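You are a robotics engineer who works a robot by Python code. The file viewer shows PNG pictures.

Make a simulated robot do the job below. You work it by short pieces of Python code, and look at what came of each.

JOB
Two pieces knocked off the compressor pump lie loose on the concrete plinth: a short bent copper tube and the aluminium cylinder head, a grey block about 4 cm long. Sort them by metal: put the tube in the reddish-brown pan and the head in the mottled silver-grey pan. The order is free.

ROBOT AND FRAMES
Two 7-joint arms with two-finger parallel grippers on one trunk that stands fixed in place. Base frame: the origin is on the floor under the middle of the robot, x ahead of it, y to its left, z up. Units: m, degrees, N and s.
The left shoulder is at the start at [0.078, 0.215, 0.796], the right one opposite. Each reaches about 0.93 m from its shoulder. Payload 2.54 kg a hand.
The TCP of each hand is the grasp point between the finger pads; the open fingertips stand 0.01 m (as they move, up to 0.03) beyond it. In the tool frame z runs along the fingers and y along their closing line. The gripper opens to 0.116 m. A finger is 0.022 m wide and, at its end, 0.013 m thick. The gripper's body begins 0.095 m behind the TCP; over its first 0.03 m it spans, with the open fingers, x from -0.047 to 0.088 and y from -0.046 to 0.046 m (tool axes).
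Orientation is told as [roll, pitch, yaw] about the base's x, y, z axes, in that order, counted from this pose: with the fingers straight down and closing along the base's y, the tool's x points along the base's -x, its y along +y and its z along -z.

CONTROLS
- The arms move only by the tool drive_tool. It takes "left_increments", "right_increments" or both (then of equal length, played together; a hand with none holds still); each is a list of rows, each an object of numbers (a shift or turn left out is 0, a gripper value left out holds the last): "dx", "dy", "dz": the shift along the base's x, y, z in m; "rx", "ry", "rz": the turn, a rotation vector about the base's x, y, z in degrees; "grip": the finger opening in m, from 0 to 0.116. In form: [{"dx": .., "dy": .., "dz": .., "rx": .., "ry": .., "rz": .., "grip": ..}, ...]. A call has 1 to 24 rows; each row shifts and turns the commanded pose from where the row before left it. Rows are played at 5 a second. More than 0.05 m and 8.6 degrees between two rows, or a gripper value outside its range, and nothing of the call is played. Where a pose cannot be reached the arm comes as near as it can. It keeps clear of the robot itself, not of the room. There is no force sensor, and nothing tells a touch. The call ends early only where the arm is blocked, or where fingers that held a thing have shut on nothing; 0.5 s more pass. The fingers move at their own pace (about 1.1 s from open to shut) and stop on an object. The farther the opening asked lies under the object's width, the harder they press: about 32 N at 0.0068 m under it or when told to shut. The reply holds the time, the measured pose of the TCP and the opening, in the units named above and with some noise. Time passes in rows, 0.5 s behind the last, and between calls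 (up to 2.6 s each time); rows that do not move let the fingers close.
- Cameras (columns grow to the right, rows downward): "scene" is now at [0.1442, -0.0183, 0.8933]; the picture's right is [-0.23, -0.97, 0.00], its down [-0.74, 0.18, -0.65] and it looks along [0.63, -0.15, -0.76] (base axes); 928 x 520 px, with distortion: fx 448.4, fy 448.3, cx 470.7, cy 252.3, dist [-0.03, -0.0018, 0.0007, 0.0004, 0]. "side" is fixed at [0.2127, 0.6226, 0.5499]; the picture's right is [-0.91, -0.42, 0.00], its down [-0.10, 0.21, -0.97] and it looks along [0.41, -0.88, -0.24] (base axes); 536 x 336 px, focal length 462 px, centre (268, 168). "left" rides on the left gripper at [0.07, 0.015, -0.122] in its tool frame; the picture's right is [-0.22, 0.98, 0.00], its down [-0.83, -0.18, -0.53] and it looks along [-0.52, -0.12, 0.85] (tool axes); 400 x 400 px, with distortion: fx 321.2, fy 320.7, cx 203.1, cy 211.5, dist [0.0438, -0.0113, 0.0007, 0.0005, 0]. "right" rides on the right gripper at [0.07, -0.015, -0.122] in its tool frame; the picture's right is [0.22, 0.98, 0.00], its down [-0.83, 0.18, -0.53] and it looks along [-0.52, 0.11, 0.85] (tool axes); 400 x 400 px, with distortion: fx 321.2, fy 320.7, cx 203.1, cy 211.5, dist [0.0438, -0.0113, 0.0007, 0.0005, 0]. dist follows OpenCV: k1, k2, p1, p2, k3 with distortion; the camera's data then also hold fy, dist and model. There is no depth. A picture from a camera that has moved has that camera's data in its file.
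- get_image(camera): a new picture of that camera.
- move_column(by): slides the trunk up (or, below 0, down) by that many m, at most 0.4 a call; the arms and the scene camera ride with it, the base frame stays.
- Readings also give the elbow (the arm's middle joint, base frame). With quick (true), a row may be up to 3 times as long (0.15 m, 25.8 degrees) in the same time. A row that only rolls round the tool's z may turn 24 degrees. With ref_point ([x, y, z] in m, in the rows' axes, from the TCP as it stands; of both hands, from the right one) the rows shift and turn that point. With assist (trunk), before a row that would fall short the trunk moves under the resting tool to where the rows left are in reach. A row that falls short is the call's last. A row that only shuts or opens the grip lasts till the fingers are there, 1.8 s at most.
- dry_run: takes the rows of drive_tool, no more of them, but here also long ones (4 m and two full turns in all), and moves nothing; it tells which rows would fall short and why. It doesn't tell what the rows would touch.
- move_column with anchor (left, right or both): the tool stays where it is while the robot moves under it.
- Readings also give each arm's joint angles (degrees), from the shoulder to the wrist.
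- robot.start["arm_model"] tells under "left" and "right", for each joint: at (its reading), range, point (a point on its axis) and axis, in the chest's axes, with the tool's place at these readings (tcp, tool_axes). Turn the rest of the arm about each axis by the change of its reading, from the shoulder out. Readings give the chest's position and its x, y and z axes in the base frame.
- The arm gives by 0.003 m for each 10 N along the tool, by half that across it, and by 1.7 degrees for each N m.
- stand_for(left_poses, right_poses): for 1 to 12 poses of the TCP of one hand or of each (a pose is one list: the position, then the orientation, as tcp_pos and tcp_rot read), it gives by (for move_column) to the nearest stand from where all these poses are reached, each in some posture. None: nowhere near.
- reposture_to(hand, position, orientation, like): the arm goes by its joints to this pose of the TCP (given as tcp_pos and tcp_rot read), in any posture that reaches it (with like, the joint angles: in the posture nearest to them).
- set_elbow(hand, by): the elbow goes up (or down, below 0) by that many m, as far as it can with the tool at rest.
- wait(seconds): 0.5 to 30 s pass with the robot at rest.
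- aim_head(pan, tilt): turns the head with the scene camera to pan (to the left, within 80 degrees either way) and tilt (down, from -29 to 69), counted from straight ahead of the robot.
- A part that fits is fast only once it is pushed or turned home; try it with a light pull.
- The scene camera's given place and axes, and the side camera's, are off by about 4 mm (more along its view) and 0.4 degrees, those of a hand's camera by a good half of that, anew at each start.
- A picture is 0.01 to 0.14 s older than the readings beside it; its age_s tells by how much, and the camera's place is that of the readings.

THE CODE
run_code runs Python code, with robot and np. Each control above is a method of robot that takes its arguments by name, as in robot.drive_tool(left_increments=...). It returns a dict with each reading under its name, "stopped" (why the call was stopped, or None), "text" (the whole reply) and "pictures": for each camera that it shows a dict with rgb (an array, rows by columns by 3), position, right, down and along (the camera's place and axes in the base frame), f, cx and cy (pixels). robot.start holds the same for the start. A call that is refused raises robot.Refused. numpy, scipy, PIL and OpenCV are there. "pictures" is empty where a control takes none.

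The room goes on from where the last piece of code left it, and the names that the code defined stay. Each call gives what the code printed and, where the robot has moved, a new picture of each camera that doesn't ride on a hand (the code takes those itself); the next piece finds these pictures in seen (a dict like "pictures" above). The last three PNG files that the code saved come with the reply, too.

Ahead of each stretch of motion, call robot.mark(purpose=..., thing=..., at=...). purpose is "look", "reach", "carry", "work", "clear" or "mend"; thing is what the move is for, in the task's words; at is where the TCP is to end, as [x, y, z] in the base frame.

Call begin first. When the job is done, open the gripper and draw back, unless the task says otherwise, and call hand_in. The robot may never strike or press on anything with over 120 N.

Request:
begin()

```text
The code runs in /workdir/runs/start0.
time: 0.0
left_tcp_pos: [0.6244, 0.1012, 0.5732]
left_tcp_rot: [-0.1, 0.0, 0.0]
left_width: 0.1158
left_joint angles: [66.4, 18.3, -48.8, 78.8, 58.6, -115.2, 45.0]
left_elbow: [0.3917, 0.3114, 0.6724]
right_tcp_pos: [0.4233, -0.3357, 0.5187]
right_tcp_rot: [0.0, 0.1, 0.0]
right_width: 0.1159
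right_joint angles: [28.8, 69.1, -27.5, 122.3, 75.9, -102.1, 40.7]
right_elbow: [0.158, -0.5379, 0.6876]
trunk travel left (down, up): [-0.033, 0.256]
chest position: [0.0479, -0.0002, 0.7964]
chest axes: [[1.0, -0.0002, 0.0], [0.0002, 1.0, 0.0], [0.0, 0.0, 1.0]]
head pan, tilt: [-13.5, 49.4]
at 0 s; pictures: scene, side
```

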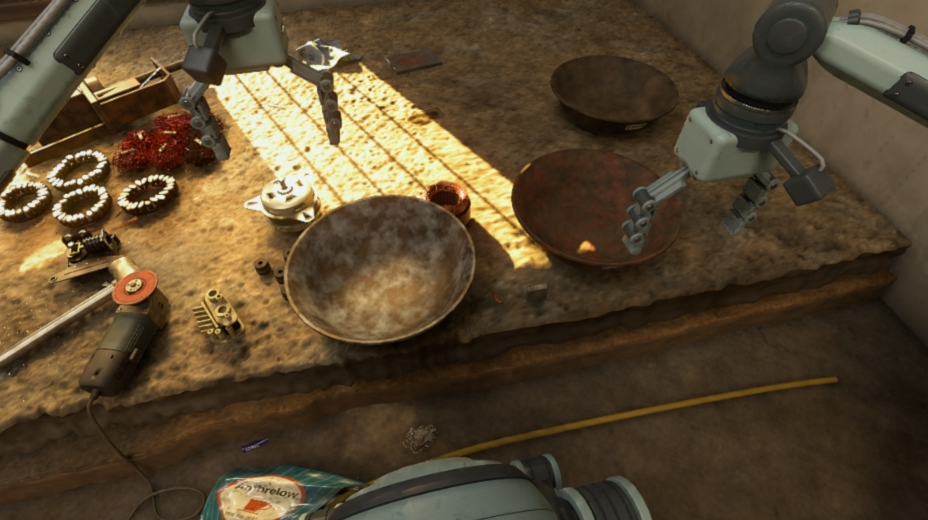

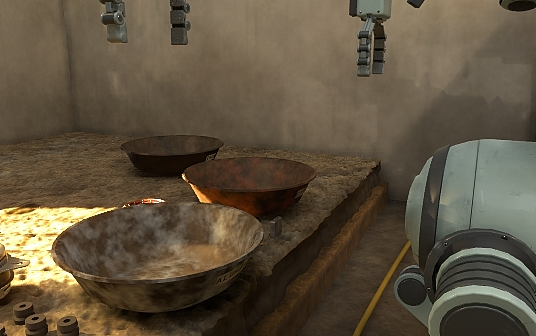

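```python
from PIL import Image
import cv2
print(robot.start.keys())
P={}
for c in ['scene','side','left','right']:
    r=robot.get_image(camera=c)
    P[c]=r['pictures'][c]
    print(c,{k:v for k,v in P[c].items() if k!='rgb'})
def crop(p,box,s,name,gam=1.0):
    a=p['rgb'][box[1]:box[3],box[0]:box[2]]
    a=(255*(a/255.)**gam).astype(np.uint8)
    Image.fromarray(a).resize((int(a.shape[1]*s),int(a.shape[0]*s)),Image.BICUBIC).save(name)
crop(P['scene'],(460,250,580,340),8,'a.png',0.7)
crop(P['right'],(0,0,400,400),2,'b.png',0.8)
crop(P['side'],(220,190,320,260),8,'c.png',0.7)
print(robot.start['arm_model'])
```

```text
dict_keys(['stopped', 'text', 'time', 'left_tcp_pos', 'left_tcp_rot', 'left_width', 'left_joint angles', 'left_elbow', 'right_tcp_pos', 'right_tcp_rot', 'right_width', 'right_joint angles', 'right_elbow', 'trunk travel left (down, up)', 'chest position', 'chest axes', 'head pan, tilt', 'pictures', 'arm_model'])
scene {'position': array([ 0.1442, -0.0183,  0.8933]), 'right': array([-0.2334, -0.9724,  0.    ]), 'down': array([-0.7385,  0.1773, -0.6505]), 'along': array([ 0.6325, -0.1518, -0.7595]), 'f': 448.4, 'cx': 470.7, 'cy': 252.3, 'fy': 448.3, 'dist': array([-0.03  , -0.0018,  0.0007,  0.0004,  0.    ]), 'model': 'radial', 'age_s': 0.031}
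side {'position': array([0.2127, 0.6226, 0.5499]), 'right': array([-0.9081, -0.4188,  0.    ]), 'down': array([-0.0986,  0.2139, -0.9719]), 'along': array([ 0.407 , -0.8825, -0.2355]), 'f': 461.6, 'cx': 268.0, 'cy': 168.0, 'age_s': 0.083}
left {'position': array([0.5546, 0.1172, 0.6941]), 'right': array([0.2153, 0.9765, 0.0015]), 'down': array([ 0.8255, -0.1829,  0.5339]), 'along': array([ 0.5217, -0.1138, -0.8455]), 'f': 321.2, 'cx': 203.1, 'cy': 211.5, 'fy': 320.7, 'dist': array([ 0.0438, -0.0113,  0.0007,  0.0005,  0.    ]), 'model': 'radial', 'age_s': 0.031}
right {'position': array([ 0.354 , -0.3503,  0.6397]), 'right': array([-0.2154,  0.9766, -0.    ]), 'down': array([0.8257, 0.1821, 0.5339]), 'along': array([ 0.5214,  0.115 , -0.8455]), 'f': 321.2, 'cx': 203.1, 'cy': 211.5, 'fy': 320.7, 'dist': array([ 0.0438, -0.0113,  0.0007,  0.0005,  0.    ]), 'model': 'radial', 'age_s': 0.034}
{'left': {'at': [66.36, 18.28, -48.8, 78.84, 58.55, -115.17, 44.99], 'range': [[-66.0, 170.0], [-23.0, 147.0], [-147.0, 147.0], [2.0, 144.0], [-164.0, 164.0], [-115.0, 115.0], [-172.0, 172.0]], 'point': [[0.03, 0.1506, 0.0], [0.03, 0.215, 0.0], [0.1213, 0.2479, -0.04], [0.344, 0.3105, -0.1231], [0.4288, 0.2498, -0.0863], [0.5767, 0.1017, 0.0121], [0.5767, 0.1017, -0.0429]], 'axis': [[0.0, -1.0, 0.0], [0.401, 0.0, 0.9161], [-0.8698, -0.3137, 0.3808], [-0.1125, -0.6254, -0.7722], [-0.6396, 0.6403, -0.4254], [-0.7074, -0.7068, -0.0002], [-0.0002, 0.0, 1.0]], 'slides': [False, False, False, False, False, False, False], 'tcp': [0.5768, 0.1017, -0.2229], 'tool_axes': [[-1.0, 0.0005, -0.0002], [0.0005, 1.0, 0.0], [0.0002, 0.0, -1.0]]}, 'right': {'at': [28.79, 69.06, -27.48, 122.32, 75.86, -102.11, 40.72], 'range': [[-66.0, 170.0], [-23.0, 147.0], [-147.0, 147.0], [2.0, 144.0], [-164.0, 164.0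], [-115.0, 115.0], [-172.0, 172.0]], 'point': [[0.03, -0.1506, 0.0], [0.03, -0.215, 0.0], [0.0481, -0.3131, -0.0329], [0.1099, -0.5386, -0.1086], [0.2039, -0.4831, -0.0906], [0.3751, -0.3355, -0.0422], [0.3752, -0.3355, -0.0972]], 'axis': [[0.0, -1.0, 0.0], [-0.8764, 0.0, -0.4817], [0.1721, -0.934, -0.3132], [0.0052, -0.317, 0.9484], [0.7405, 0.6386, 0.2094], [0.653, -0.7574, 0.0008], [0.0003, -0.0008, -1.0]], 'slides': [False, False, False, False, False, False, False], 'tcp': [0.3752, -0.3357, -0.2772], 'tool_axes': [[-1.0, -0.0009, -0.0003], [-0.0009, 1.0, -0.0008], [0.0003, -0.0008, -1.0]]}}
at 0 s; pictures: a.png, b.png, c.png
```

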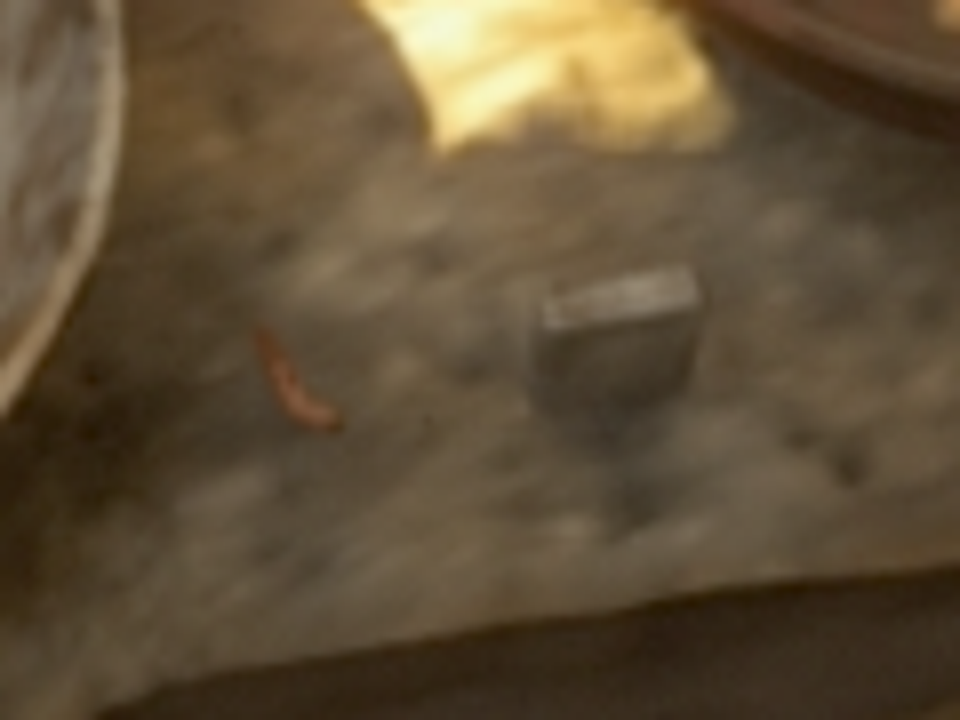

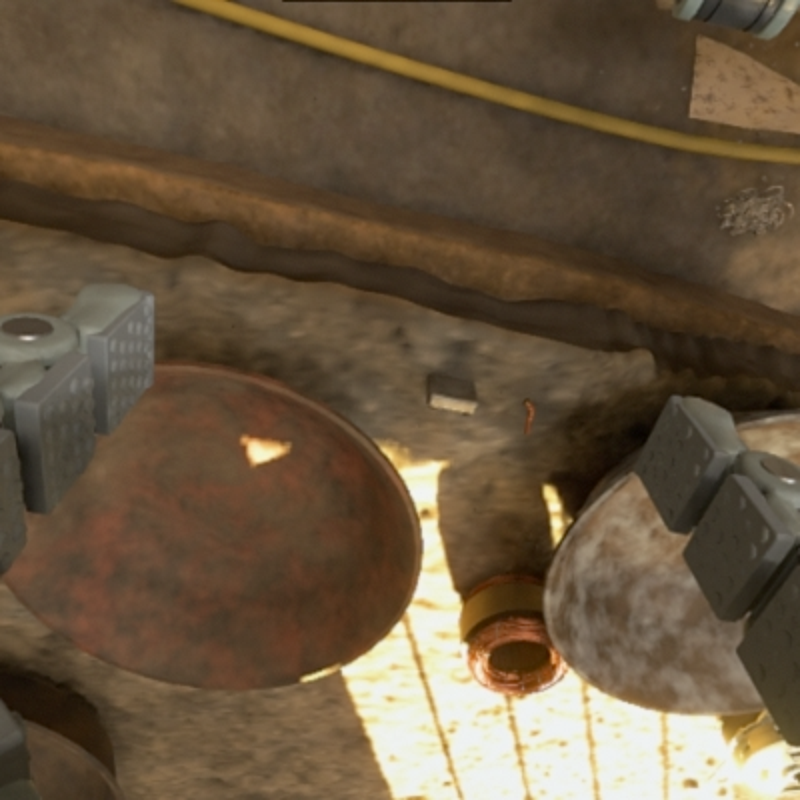

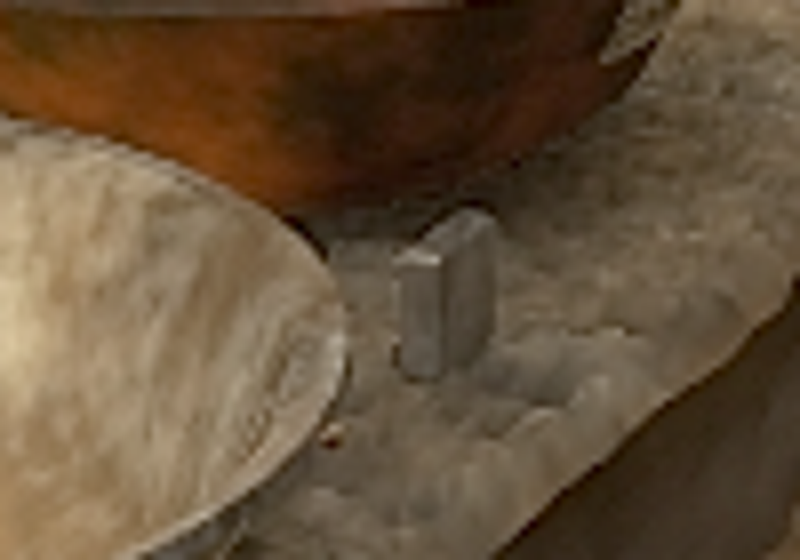

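```python
def ray(p,u,v):
    K=np.array([[p['f'],0,p['cx']],[0,p.get('fy',p['f']),p['cy']],[0,0,1]])
    d=np.array(p.get('dist',np.zeros(5)),float)
    x,y=cv2.undistortPoints(np.array([[[u,v]]],float),K,d)[0,0]
    r=np.array(p['right'])*x+np.array(p['down'])*y+np.array(p['along'])
    return np.array(p['position'],float),r/np.linalg.norm(r)
def proj(p,X):
    X=np.atleast_2d(X).astype(float)
    K=np.array([[p['f'],0,p['cx']],[0,p.get('fy',p['f']),p['cy']],[0,0,1]])
    d=np.array(p.get('dist',np.zeros(5)),float)
    Rm=np.array([p['right'],p['down'],p['along']])
    Y=(X-p['position'])@Rm.T
    return cv2.projectPoints(Y,np.zeros(3),np.zeros(3),K,d)[0][:,0]
def tri(obs):
    A=np.zeros((3,3));b=np.zeros(3);rs=[]
    for p,u,v in obs:
        o,r=ray(p,u,v);M=np.eye(3)-np.outer(r,r);A+=M;b+=M@o;rs.append((o,M))
    X=np.linalg.solve(A,b)
    return X.round(4),[round(float(np.linalg.norm(M@(X-o))),4) for o,M in rs]
def onz(p,u,v,z):
    o,r=ray(p,u,v);return (o+r*(z-o[2])/r[2]).round(4)
crop(P['right'],(200,170,290,230),10,'a.png',0.7)
crop(P['left'],(0,0,400,400),2,'b.png',0.8)
crop(P['scene'],(240,100,720,380),2.5,'c.png',0.7)
S,D,Rr=P['scene'],P['side'],P['right']
print('head top',tri([(S,460+620/8-.5,250+297/8-.5),(D,220+445/8-.5,190+237/8-.5),(Rr,226,201)]))
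print('tube near end',tri([(S,460+337/8-.5,250+423/8-.5),(D,220+333/8-.5,190+435/8-.5),(Rr,263,199.5)]))
print('tube far end',tri([(S,460+263/8-.5,250+332/8-.5),(Rr,263.5,216.5)]))
```

```text
head top (array([ 0.6021, -0.2589,  0.2008]), [0.0044, 0.0005, 0.004])
tube near end (array([ 0.6042, -0.1913,  0.1679]), [0.0046, 0.0006, 0.0041])
tube far end (array([ 0.6339, -0.1808,  0.1713]), [0.0031, 0.0031])
at 0 s; pictures: a.png, b.png, c.png
```

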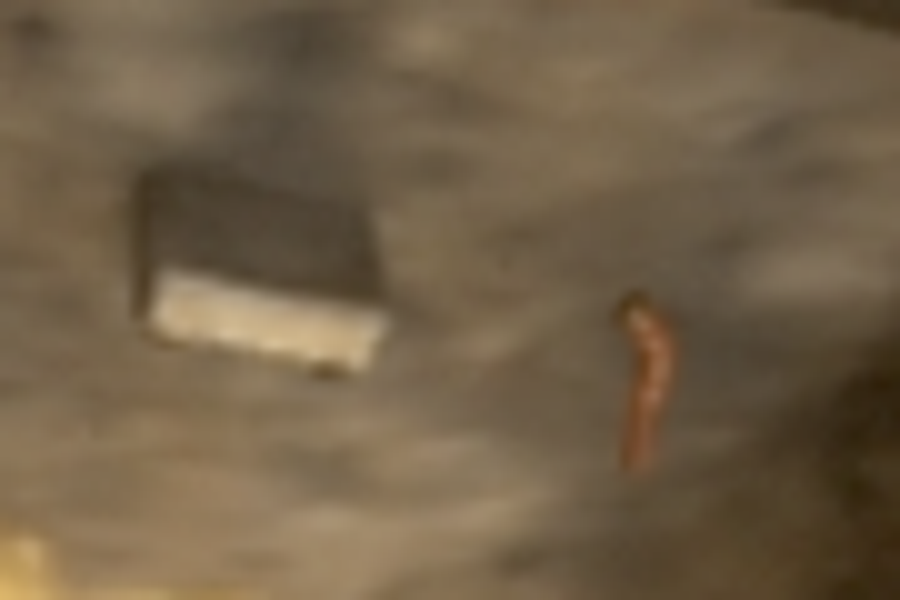

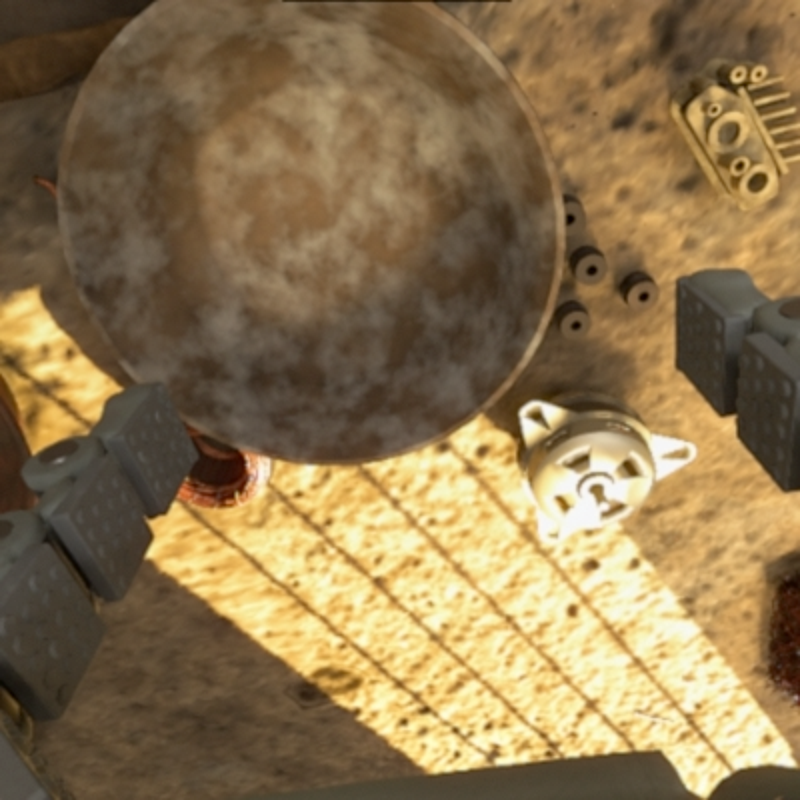

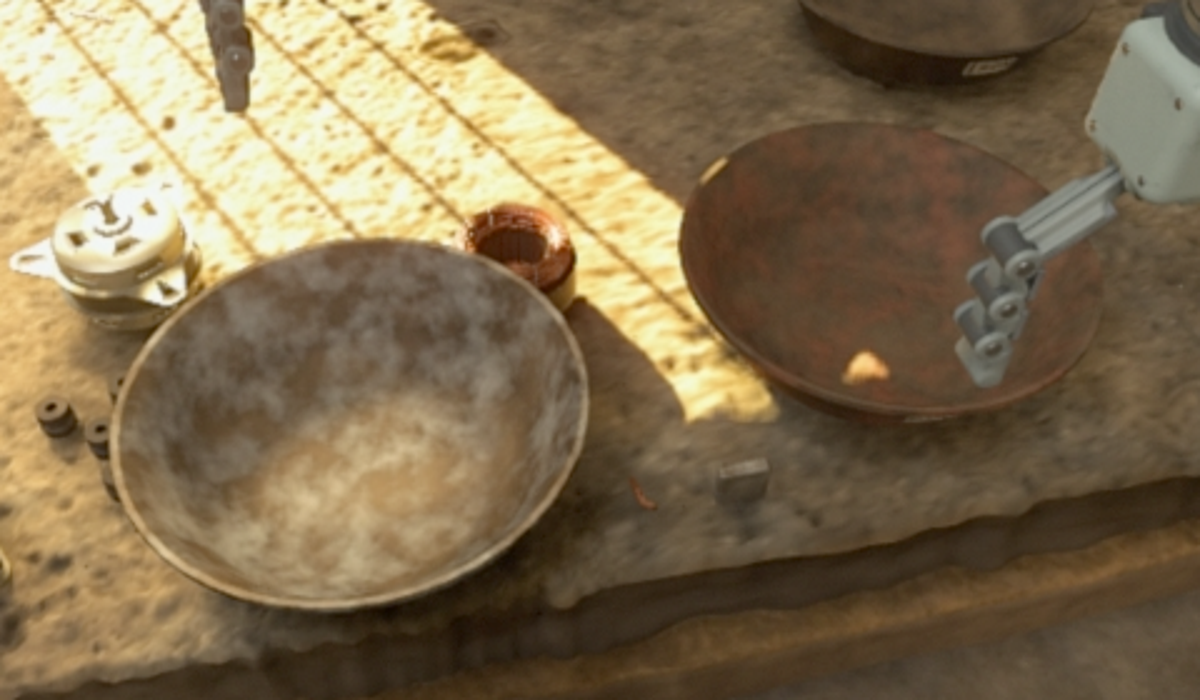

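```python
from scipy.optimize import least_squares
L=P['left']
def sc(pts): return [(S,240+u/2.5-.5,100+v/2.5-.5) for u,v in pts]
sil=sc([(112,440),(150,345),(250,268),(370,239),(480,258),(560,318),(587,400),(560,485),(480,562),(340,607),(230,592),(140,525)])
sil+=[(D,u,v) for u,v in [(52,250),(100,213),(170,203),(240,212),(263,232),(240,260),(160,281),(80,273)]]
sil+=[(L,u/2,v/2) for u,v in [(58,200),(90,75),(500,65),(563,230),(520,370),(330,463),(120,370)]]
sil+=[(Rr,u/2,v/2) for u,v in [(545,600),(590,685),(690,715),(580,510)]]
red=sc([(681,240),(715,170),(830,123),(930,130),(1102,290),(1060,375),(930,413),(800,385),(710,315)])
red+=[(D,u,v) for u,v in [(182,175),(250,157),(316,172),(250,192)]]
red+=[(Rr,u/2,v/2) for u,v in [(190,365),(330,408),(422,540),(380,635),(240,690),(80,648)]]
def fit(obs,x0):
    def f(x): return [np.linalg.norm(onz_(p,u,v,x[2])[:2]-x[:2])-x[3] if p is not D else 0.3*(np.linalg.norm(onz_(p,u,v,x[2])[:2]-x[:2])-x[3]) for p,u,v in obs]
    r=least_squares(f,x0);return r.x.round(4),np.round(r.fun,3)
def onz_(p,u,v,z):
    o,r=ray(p,u,v);return (o+r*(z-o[2])/r[2])
print(fit(sil,[.65,0,.26,.17]));print(fit(red,[.7,-.45,.26,.17]))
for nm,(u,v) in dict(a=(165,272),b=(390,315),c=(365,372),d=(148,330)).items():
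    print(nm,onz(Rr,200+u/10-.5,170+v/10-.5,0.2008))
for nm,(u,v) in dict(a=(700,303),b=(545,332),c=(545,295),d=(690,266)).items():
    print(nm,onz(S,460+u/8-.5,250+v/8-.5,0.2008))
for u,v in [(632,305),(655,345),(655,385),(643,425),(637,470)]:
    print('tube',onz(Rr,200+u/10-.5,170+v/10-.5,0.17))
print('tube end', tri([(S,460+337/8-.5,250+423/8-.5),(D,220+333/8-.5,190+435/8-.5),(Rr,262.7,200),(L,18,90)]))
print(robot.stand_for(right_poses=[[0.618,-0.183,0.175,0,0,0],[0.602,-0.259,0.185,0,0,90],[0.7,-0.45,0.22,0,0,0],[0.65,0.0,0.22,0,0,90]])['text'])
```

```text
(array([0.6943, 0.0208, 0.2546, 0.1725]), array([ 0.001,  0.003,  0.006,  0.008,  0.006,  0.003,  0.001, -0.002,
       -0.003, -0.003, -0.004, -0.003, -0.001, -0.   , -0.003, -0.001,
        0.001,  0.003,  0.003,  0.   , -0.001,  0.003,  0.005,  0.002,
       -0.004, -0.012, -0.003, -0.001, -0.003, -0.005,  0.006]))
(array([ 0.7544, -0.432 ,  0.2536,  0.1747]), array([-0.001,  0.   ,  0.006,  0.008, -0.002, -0.003, -0.003, -0.002,
       -0.004, -0.   ,  0.001,  0.001,  0.005,  0.002,  0.007,  0.005,
       -0.004, -0.003, -0.008]))
a [ 0.5934 -0.2768  0.2008]
b [ 0.5934 -0.2401  0.2008]
c [ 0.6044 -0.2412  0.2008]
d [ 0.6043 -0.2769  0.2008]
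a [ 0.6013 -0.2776  0.2008]
b [ 0.6019 -0.239   0.2008]
c [ 0.6122 -0.2424  0.2008]
d [ 0.6123 -0.279   0.2008]
tube [ 0.5995 -0.1931  0.17  ]
tube [ 0.6062 -0.1868  0.17  ]
tube [ 0.6138 -0.1843  0.17  ]
tube [ 0.622  -0.1838  0.17  ]
tube [ 0.6312 -0.1819  0.17  ]
tube end (array([ 0.6035, -0.1898,  0.1672]), [0.0056, 0.0008, 0.003, 0.005])
by: None
at 0 s; pictures: scene, side
```

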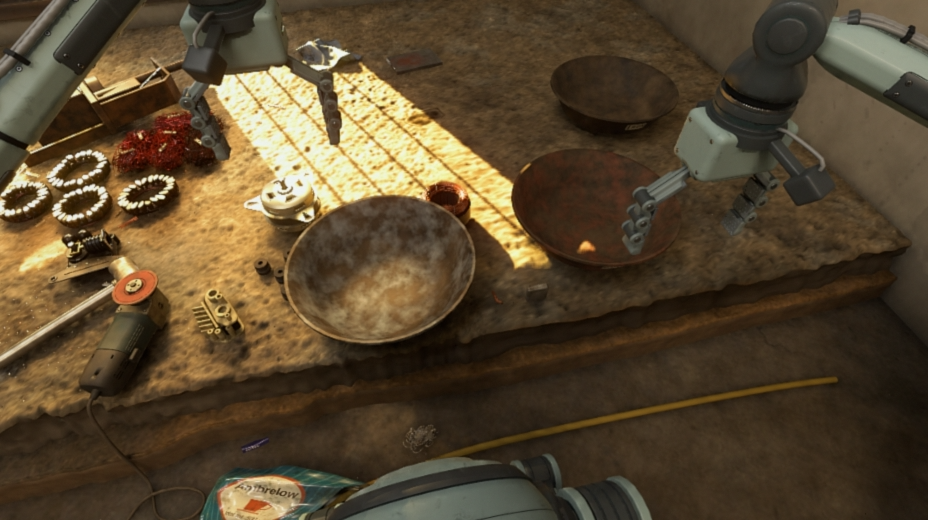

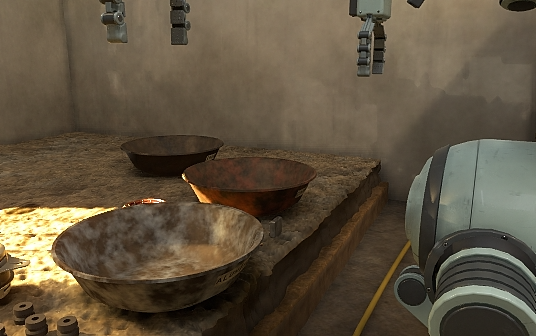

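```python
from scipy.spatial.transform import Rotation as Rot, Slerp
crop(P['scene'],(600,60,860,270),4,'a.png',0.7)
crop(P['scene'],(150,0,370,180),4,'b.png',0.7)
crop(P['side'],(80,0,440,90),3,'c.png',0.7)
def Rof(rpy): return Rot.from_euler('xyz',rpy,degrees=True)
def row(p0,r0,p1,r1,g=None):
    d=np.array(p1,float)-np.array(p0,float); rv=(Rof(r1)*Rof(r0).inv()).as_rotvec(degrees=True)
    o=dict(dx=d[0],dy=d[1],dz=d[2],rx=rv[0],ry=rv[1],rz=rv[2])
    o={k:float(v) for k,v in o.items()}
    if g is not None:o['grip']=float(g)
    return o
def dry(poses,p0=None,r0=None):
    p0=robot.start['right_tcp_pos'] if p0 is None else p0; r0=robot.start['right_tcp_rot'] if r0 is None else r0
    rows=[]
    for q in poses:
        rows.append(row(p0,r0,q[:3],q[3:]));p0,r0=q[:3],q[3:]
    return robot.dry_run(right_increments=rows)['text']
for q in [[0.60,-0.259,0.19,0,0,0],[0.617,-0.184,0.19,0,-10,10],[0.67,-0.01,0.2,0,-15,15],[0.67,-0.01,0.2,0,-25,15],[0.71,-0.42,0.2,0,-25,-15],[0.71,-0.42,0.2,0,-35,-15],[0.74,-0.43,0.2,0,-35,-15]]:
    print(q,dry([q]),'\n')
```

```text
[0.6, -0.259, 0.19, 0, 0, 0] every row is in reach 

[0.617, -0.184, 0.19, 0, -10, 10] every row is in reach 

[0.67, -0.01, 0.2, 0, -15, 15] every row is in reach 

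[0.67, -0.01, 0.2, 0, -25, 15] every row is in reach 

[0.71, -0.42, 0.2, 0, -25, -15] every row is in reach 

[0.71, -0.42, 0.2, 0, -35, -15] every row is in reach 

[0.74, -0.43, 0.2, 0, -35, -15] every row is in reach
at 0 s; pictures: scene, side, a.png, b.png, c.png
```

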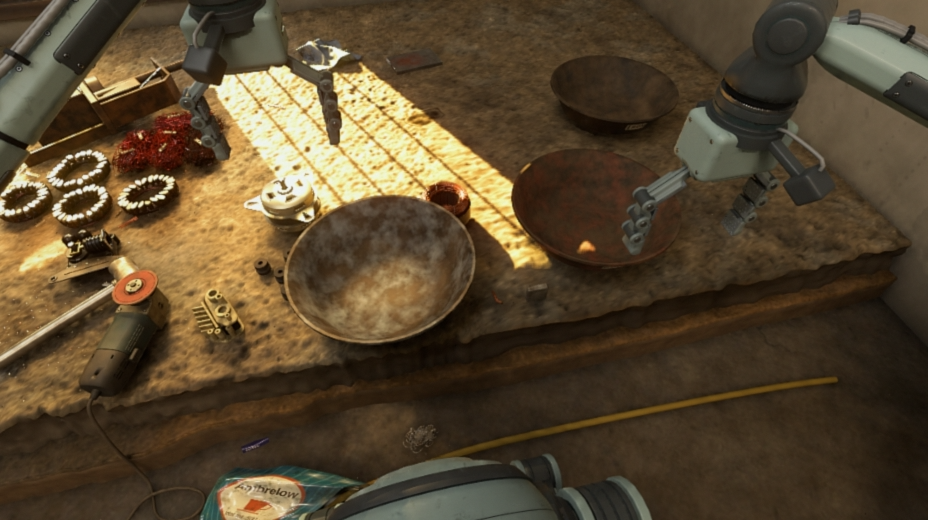

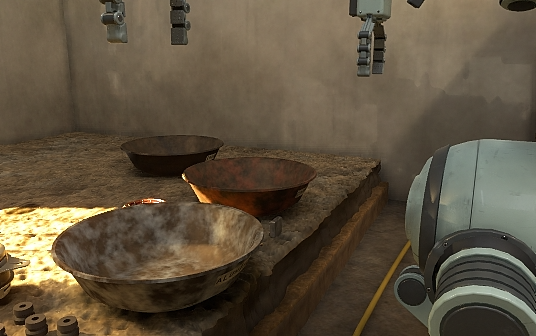

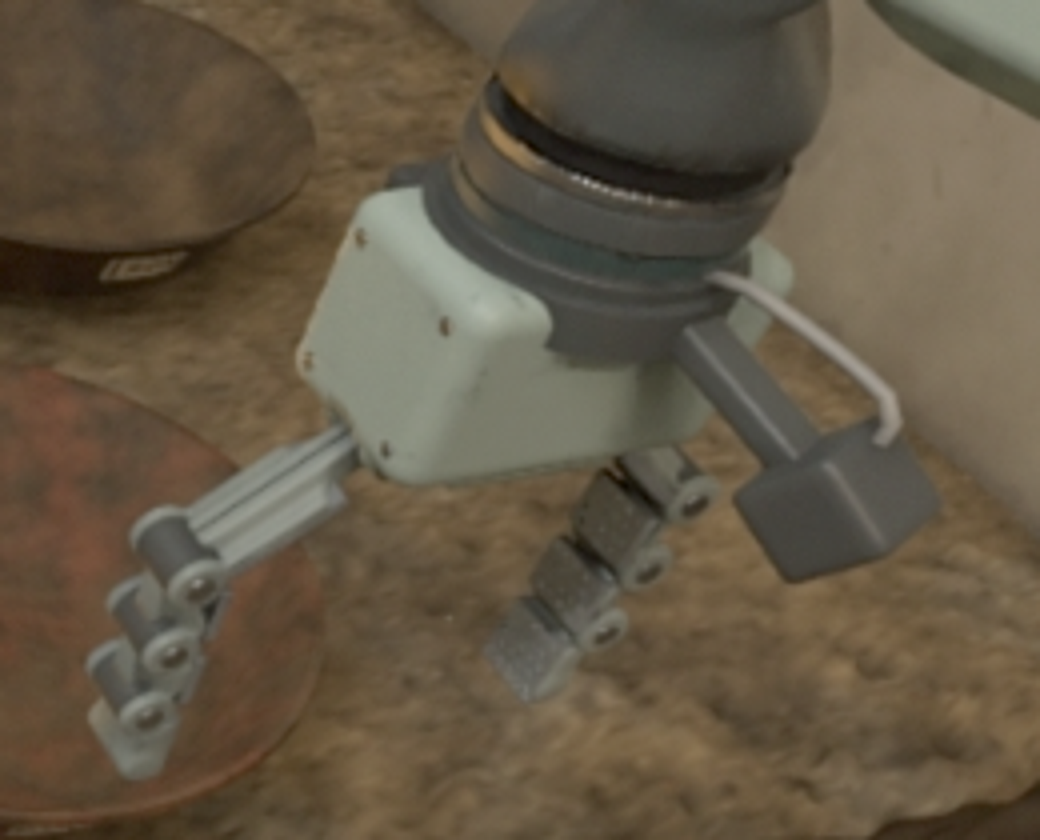

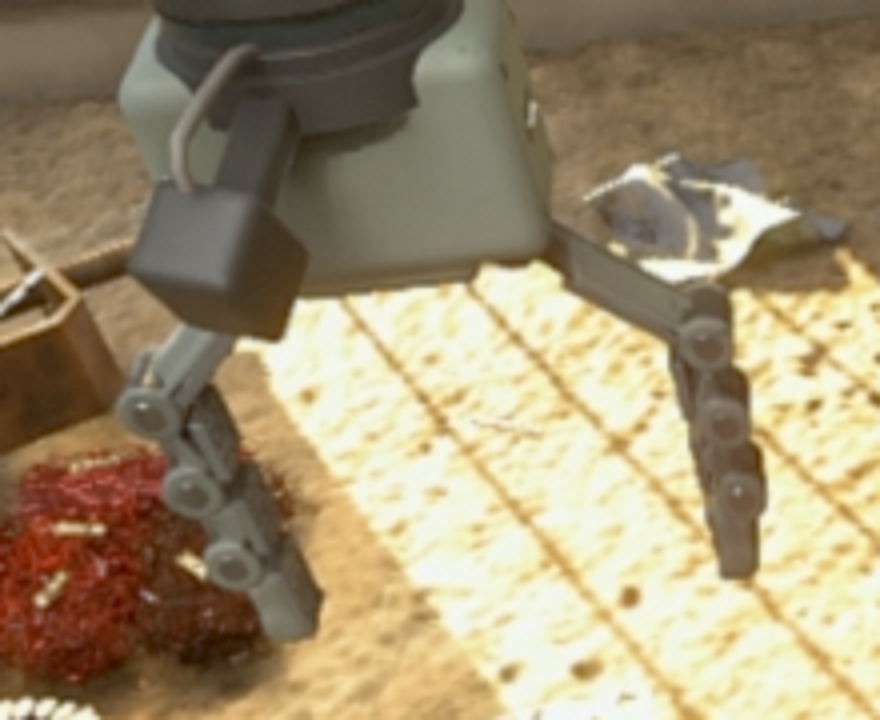

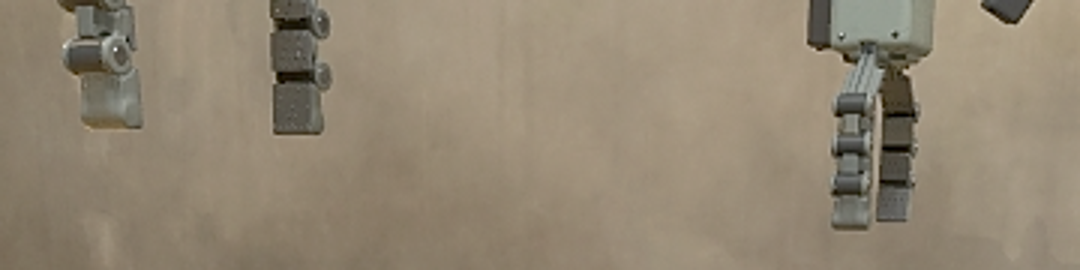

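```python
cur={'p':np.array(robot.start['right_tcp_pos'],float),'r':np.array([0.,0,0]),'g':0.116}
R0=np.diag([-1.,1,-1])
def toolR(rpy): return Rof(rpy).as_matrix()@R0
from scipy.interpolate import PchipInterpolator
def plan(wps,g=None,step=0.04,rstep=6,gspan=(0,0.6),nmin=2):
    Q=np.array([np.r_[cur['p'],cur['r']]]+[np.array(w,float) for w in wps])
    seg=np.maximum(np.linalg.norm(np.diff(Q[:,:3],axis=0),axis=1)/step,np.linalg.norm(np.diff(Q[:,3:],axis=0),axis=1)/rstep)
    s=np.r_[0,np.cumsum(seg)]
    f=PchipInterpolator(s,Q,axis=0)
    n=max(nmin,int(np.ceil(s[-1]))+2)
    w=np.ones(n)
    if n>=5: w[0]=.4;w[1]=.8;w[-2]=.65;w[-1]=.3
    elif n>=3: w[0]=.7;w[-1]=.5
    t=np.cumsum(w)/w.sum()
    pts=f(t*s[-1]);rows=[];prev=Q[0]
    for ti,q in zip(t,pts):
        gg=None
        if g is not None and ti>=gspan[0]: gg=g
        rows.append(row(prev[:3],prev[3:],q[:3],q[3:],gg));prev=q
    return rows,pts
def go(wps,g=None,**k):
    rows,pts=plan(wps,g,**k)
    d=robot.dry_run(right_increments=rows)['text']
    if 'every row is in reach' not in d: print('NOT MOVED',d);return None
    r=robot.drive_tool(right_increments=rows)
    cur['p']=pts[-1][:3].copy();cur['r']=pts[-1][3:].copy()
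    if g is not None:cur['g']=g
    print(len(rows),'rows');print(r['text']);return r
def pic(c):
    r=robot.get_image(camera=c);return r['pictures'][c]
T=np.array(robot.start['right_tcp_pos']);Rt=toolR(robot.start['right_tcp_rot'])
for y in (-.058,.058):
    for x in (.011,-.011): print(x,y,proj(Rr,T+Rt@[x,y,.01])*2+1, proj(S,T+Rt@[x,y,.01]),proj(D,T+Rt@[x,y,.01]))
robot.mark(purpose='reach',thing='aluminium cylinder head',at=[0.596,-0.259,0.203])
r1=go([[0.580,-0.259,0.262,0,-15,0]],g=0.066)
H1=pic('right');S1=pic('scene');D1=pic('side')
crop(H1,(0,0,400,400),2.5,'a.png',0.8)
crop(D1,(220,130,340,260),7,'b.png',0.7)
```

```text
0.011 -0.058 [[145.95805946 283.00242701]] [[729.65030506 240.11219171]] [[382.20011832  75.92335834]]
-0.011 -0.058 [[145.88988471 373.50452796]] [[718.77425264 226.88855331]] [[371.92147751  75.76405525]]
0.011 0.058 [[659.71602605 386.97520707]] [[639.79027544 257.86952074]] [[370.07711093  78.21319314]]
-0.011 0.058 [[622.28651412 462.33602702]] [[630.81892046 243.64696179]] [[358.74350667  78.01270997]]
10 rows
time: 2.5
left_tcp_pos: [0.6244, 0.1013, 0.5733]
left_tcp_rot: [-0.1, 0.0, 0.0]
left_width: 0.1158
left_joint angles: [66.4, 18.3, -48.8, 78.8, 58.5, -115.2, 45.0]
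left_elbow: [0.3917, 0.3114, 0.6724]
right_tcp_pos: [0.5804, -0.2579, 0.2613]
right_tcp_rot: [0.0, -14.8, 0.2]
right_width: 0.0656
right_joint angles: [27.7, 37.1, -45.5, 83.7, 37.6, -69.8, 32.0]
right_elbow: [0.2235, -0.4164, 0.5478]
right joints allow a turn about the tool's z of: [180.0, -230.0]
trunk travel left (down, up): [-0.033, 0.256]
chest position: [0.0479, -0.0002, 0.7964]
chest axes: [[1.0, 0.0, 0.0], [0.0, 1.0, 0.0], [0.0, 0.0, 1.0]]
head pan, tilt: [-13.5, 49.4]
at 2 s; pictures: scene, side, a.png, b.png
```

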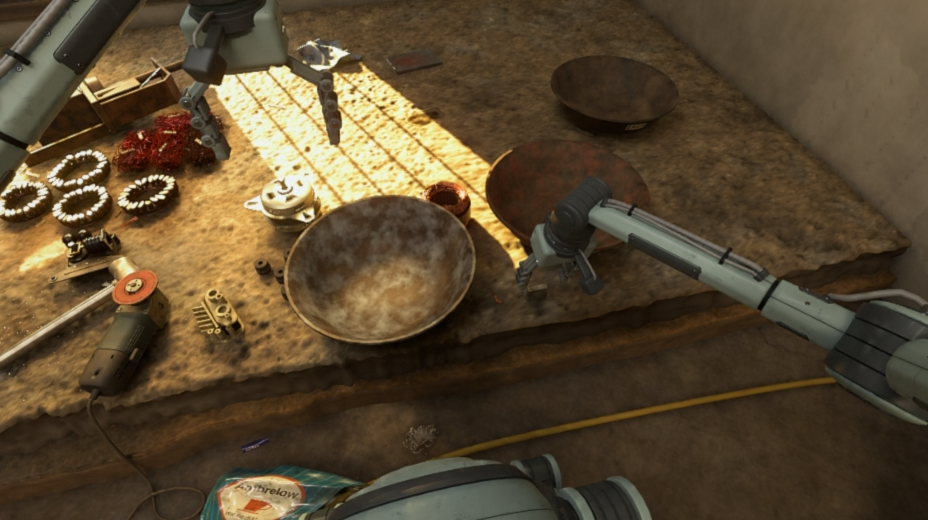

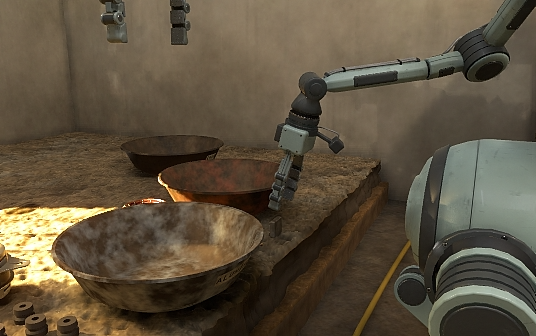

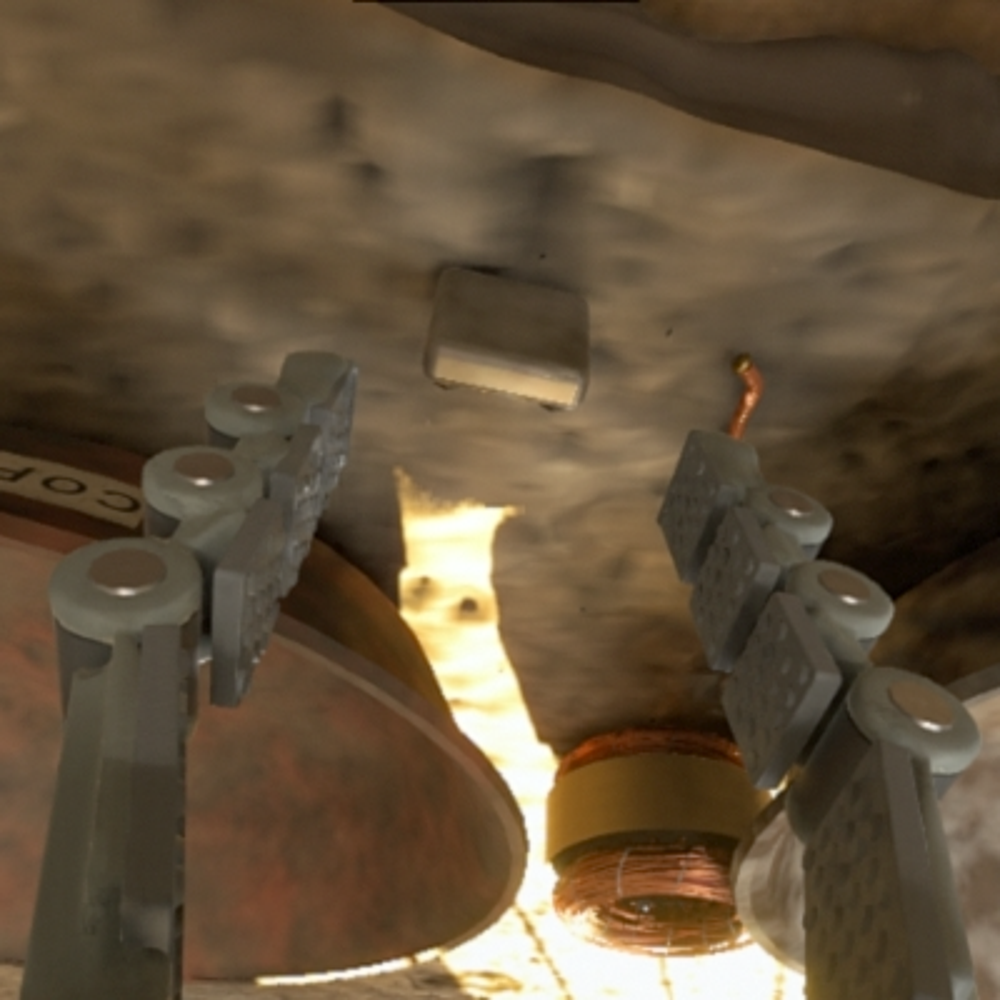

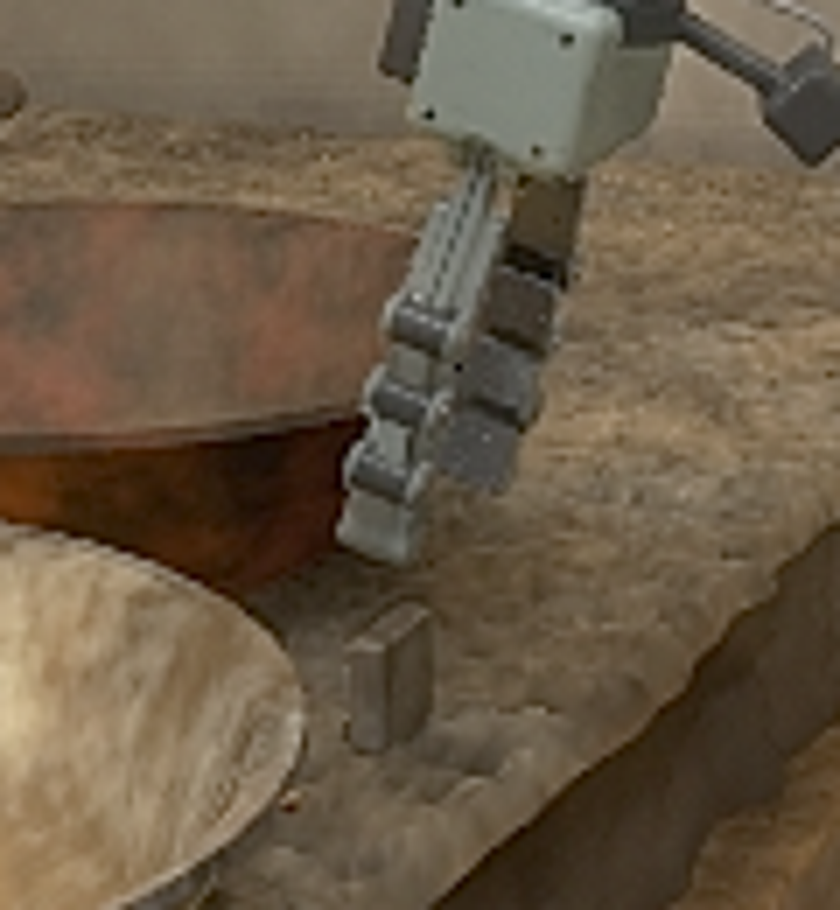

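```python
S1b=pic('scene');D1b=pic('side')
crop(S1b,(460,120,700,290),4,'a.png',0.7)
crop(D1b,(140,130,340,240),5,'b.png',0.7)
df=np.abs(S1b['rgb'].astype(int)-S['rgb'].astype(int)).sum(2)
Image.fromarray(np.clip(df*2,0,255).astype(np.uint8)).save('c.png')
def h(p,u,v,s=2.5): return (p,u/s-.5,v/s-.5)
print('head top',tri([h(H1,507,381),(Rr,200+26.7-.5,170+32.2-.5),(D,220+445/8-.5,190+237/8-.5)]))
print('head top',tri([h(H1,507,381),(Rr,200+26.7-.5,170+32.2-.5)]))
print('tube end',tri([h(H1,743,364),(Rr,262.7,200),(D,220+333/8-.5,190+435/8-.5)]))
for u,v in [(440,352),(580,383),(575,408),(433,378)]: print(onz(*h(H1,u,v),0.2008))
for u,v in [(445,266),(586,297)]: print(onz(*h(H1,u,v),0.167))
T=np.array(r1['right_tcp_pos']);Rt=toolR(r1['right_tcp_rot'])
for z in (.02,.025,.03):
  for y in (-.033,.033):
    for x in (.011,-.011): print(z,x,y,((proj(H1,T+Rt@[x,y,z])+.5)*2.5).round(),((proj(D1,T+Rt@[x,y,z])+.5-[220,130])*7).round())
```

```text
head top (array([ 0.6007, -0.2583,  0.2001]), [0.0002, 0.0013, 0.0011])
head top (array([ 0.5967, -0.2593,  0.2053]), [0.0005, 0.0005])
tube end (array([ 0.6027, -0.1914,  0.1668]), [0.0002, 0.0014, 0.0014])
[ 0.5962 -0.2757  0.2008]
[ 0.5965 -0.2411  0.2008]
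[ 0.6042 -0.2402  0.2008]
[ 0.6041 -0.2762  0.2008]
[ 0.5931 -0.2787  0.167 ]
[ 0.5928 -0.2403  0.167 ]
0.02 0.011 -0.033 [[352. 359.]] [[508. 493.]]
0.02 -0.011 -0.033 [[339. 463.]] [[446. 467.]]
0.02 0.011 0.033 [[693. 429.]] [[427. 553.]]
0.02 -0.011 0.033 [[657. 524.]] [[362. 526.]]
0.025 0.011 -0.033 [[356. 350.]] [[504. 507.]]
0.025 -0.011 -0.033 [[344. 452.]] [[443. 481.]]
0.025 0.011 0.033 [[688. 419.]] [[423. 568.]]
0.025 -0.011 0.033 [[653. 512.]] [[358. 541.]]
0.03 0.011 -0.033 [[360. 341.]] [[500. 521.]]
0.03 -0.011 -0.033 [[348. 441.]] [[439. 495.]]
0.03 0.011 0.033 [[683. 409.]] [[419. 583.]]
0.03 -0.011 0.033 [[650. 500.]] [[354. 555.]]
at 2 s; pictures: a.png, b.png, c.png
```

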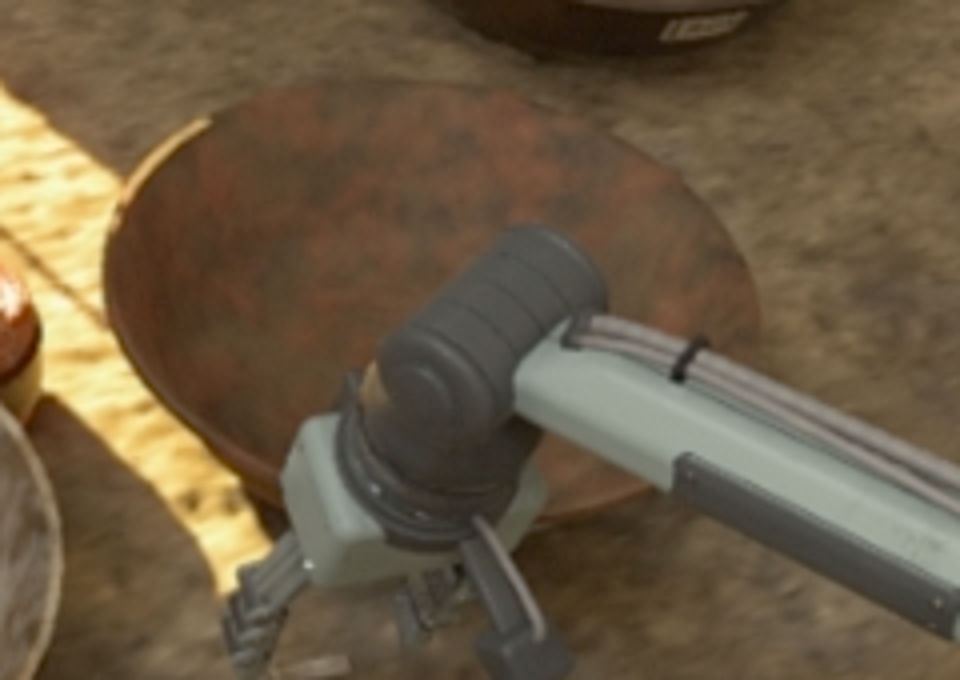

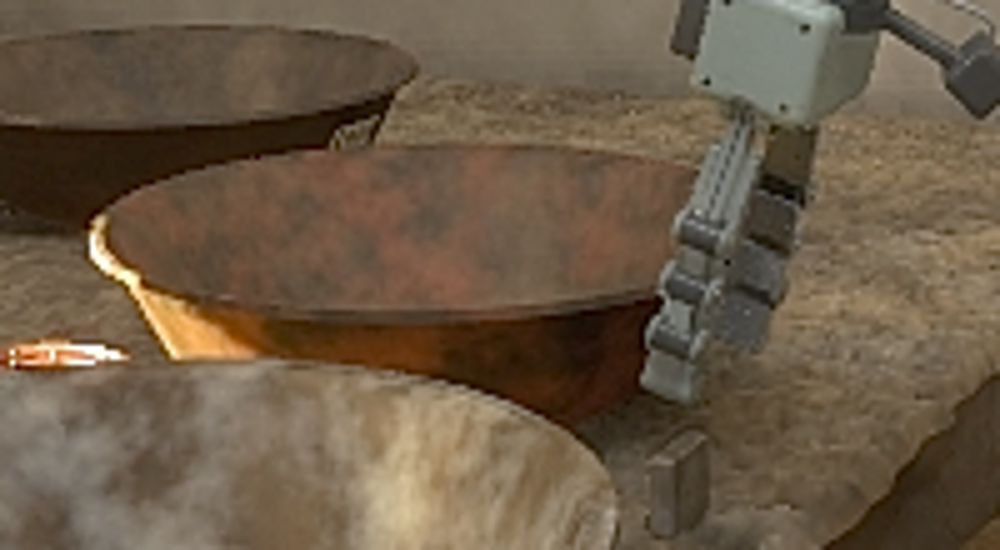

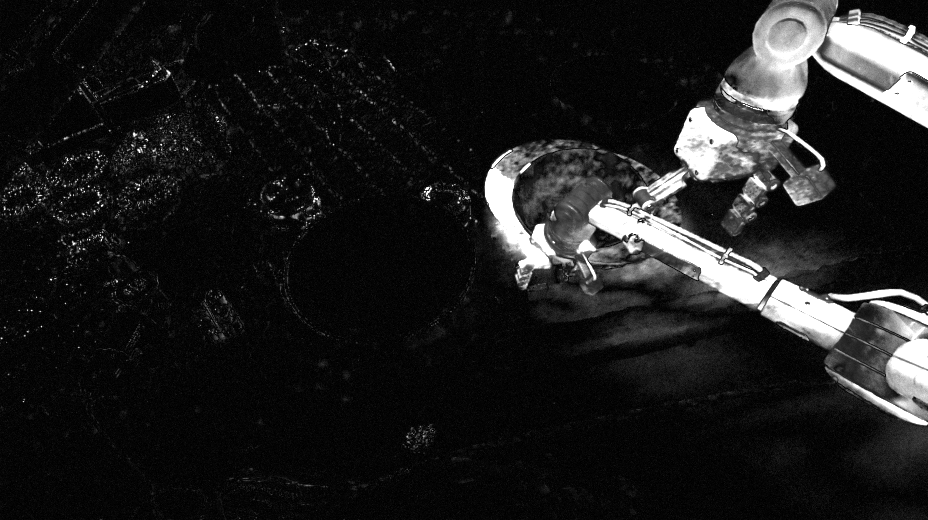

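```python
red2=[(S1b,460+u/4-.5,120+v/4-.5) for u,v in [(106,270),(165,152),(280,88),(390,79),(520,98),(660,165),(760,310),(560,522),(230,465),(140,372)]]
red2+=[(D1b,140+u/5-.5,130+v/5-.5) for u,v in [(92,240),(200,165),(450,146),(650,157),(400,317),(200,298),(620,302)]]
red2+=[h(H1,u,v) for u,v in [(350,657),(470,755),(520,860),(440,958),(270,982),(30,540)]]
fr=fit(red2,[.8,-.4,.25,.17]);print(fr, 'shift',np.linalg.norm(fr[0][:2]-[.7544,-.432]))
sv=dict(cur);cur['p']=np.array(robot.start['right_tcp_pos']);cur['r']=np.zeros(3)
_,pts=plan([[0.580,-0.259,0.262,0,-15,0]]);cur.update(sv)
th=np.linspace(0,2*np.pi,720);rim0=np.c_[.7544+.178*np.cos(th),-.432+.178*np.sin(th),np.full(720,.255)]
for q in pts:
    F=np.array([q[:3]+toolR(q[3:])@[x,y,z] for x in(-.013,.013) for y in(-.08,-.05,.05,.08) for z in(-.09,-.05,0,.03)])
    print(q.round(3),np.linalg.norm(F[:,None]-rim0[None],axis=2).min().round(3))
c=(cur['p'],cur['r'])
for q in [[0.74,-0.38,0.2,0,-30,-10],[0.76,-0.38,0.2,0,-35,-10],[0.76,-0.38,0.2,0,-45,-10],[0.78,-0.38,0.2,0,-45,-10],[0.72,-0.38,0.2,0,-25,-10]]:
    print(q,dry([q],*c),'\n')
```

```text
(array([ 0.8001, -0.3895,  0.2539,  0.1784]), array([-0.003, -0.001,  0.006,  0.003,  0.001, -0.004, -0.008, -0.004,
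        0.001, -0.004, -0.006,  0.011, -0.005,  0.005,  0.001, -0.003,
        0.006,  0.005,  0.002, -0.001,  0.001, -0.006,  0.   ])) shift 0.06240785207007212
[ 0.431 -0.332  0.506  0.    -0.736  0.   ] 0.258
[ 0.446 -0.324  0.481  0.    -2.209  0.   ] 0.229
[ 0.466 -0.315  0.449  0.    -4.049  0.   ] 0.192
[ 0.485 -0.306  0.418  0.    -5.89   0.   ] 0.156
[ 0.504 -0.296  0.386  0.    -7.73   0.   ] 0.121
[ 0.523 -0.287  0.355  0.    -9.571  0.   ] 0.085
[  0.543  -0.277   0.323   0.    -11.411   0.   ] 0.051
[  0.562  -0.268   0.292   0.    -13.252   0.   ] 0.018
[  0.574  -0.262   0.271   0.    -14.448   0.   ] 0.011
[  0.58   -0.259   0.262   0.    -15.      0.   ] 0.014
[0.74, -0.38, 0.2, 0, -30, -10] every row is in reach 

[0.76, -0.38, 0.2, 0, -35, -10] right hand would fall short: row 1 (row 1: the arm is stretched; short by 0.006 m and 1.0 degrees; no clear posture reaches the last pose from here; with assist the robot looks for a place from which the rows are in reach) 

[0.76, -0.38, 0.2, 0, -45, -10] every row is in reach 

[0.78, -0.38, 0.2, 0, -45, -10] right hand would fall short: row 1 (row 1: the arm is stretched; short by 0.013 m and 2.0 degrees; no clear posture reaches the last pose from here; with assist the robot looks for a place from which the rows are in reach) 

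[0.72, -0.38, 0.2, 0, -25, -10] every row is in reach
at 2 s; pictures: scene, side
```

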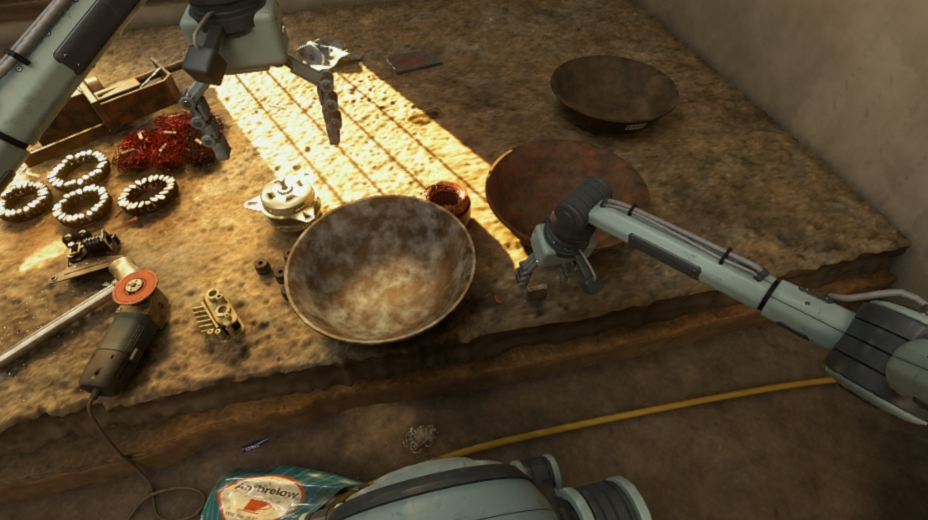

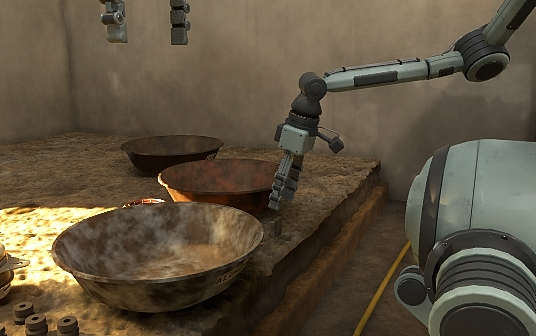

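```python
robot.mark(purpose='reach',thing='aluminium cylinder head',at=[0.5962,-0.2592,0.2035])
def go2(wps,g=None,after=None,**k):
    rows,pts=plan(wps,g,**k)
    if after is not None: rows.append({'grip':after})
    d=robot.dry_run(right_increments=rows)['text']
    if 'every row is in reach' not in d: print('NOT MOVED',d);return None
    r=robot.drive_tool(right_increments=rows)
    cur['p']=pts[-1][:3].copy();cur['r']=pts[-1][3:].copy()
    print(len(rows),'rows', 'stopped',r['stopped']);print('\n'.join(l for l in r['text'].split('\n') if not l.startswith('left')));return r
r2=go2([[0.5962,-0.2592,0.2035,0,-15,0]],after=0.028,step=0.025)
H2=pic('right');D2=pic('side')
crop(H2,(0,0,400,400),2.5,'a.png',0.8)
crop(D2,(220,130,340,260),7,'b.png',0.7)
```

```text
6 rows stopped None
time: 4.8
right_tcp_pos: [0.5957, -0.2594, 0.203]
right_tcp_rot: [-0.3, -15.1, 0.1]
right_width: 0.0415
right_joint angles: [28.3, 31.2, -46.8, 70.2, 35.6, -61.4, 27.9]
right_elbow: [0.2346, -0.3846, 0.533]
right joints allow a turn about the tool's z of: [180.0, -220.0]
trunk travel left (down, up): [-0.033, 0.256]
chest position: [0.0479, -0.0002, 0.7964]
chest axes: [[1.0, 0.0, 0.0], [0.0, 1.0, 0.0], [0.0, 0.0, 1.0]]
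head pan, tilt: [-13.5, 49.4]
at 5 s; pictures: scene, side, a.png, b.png
```

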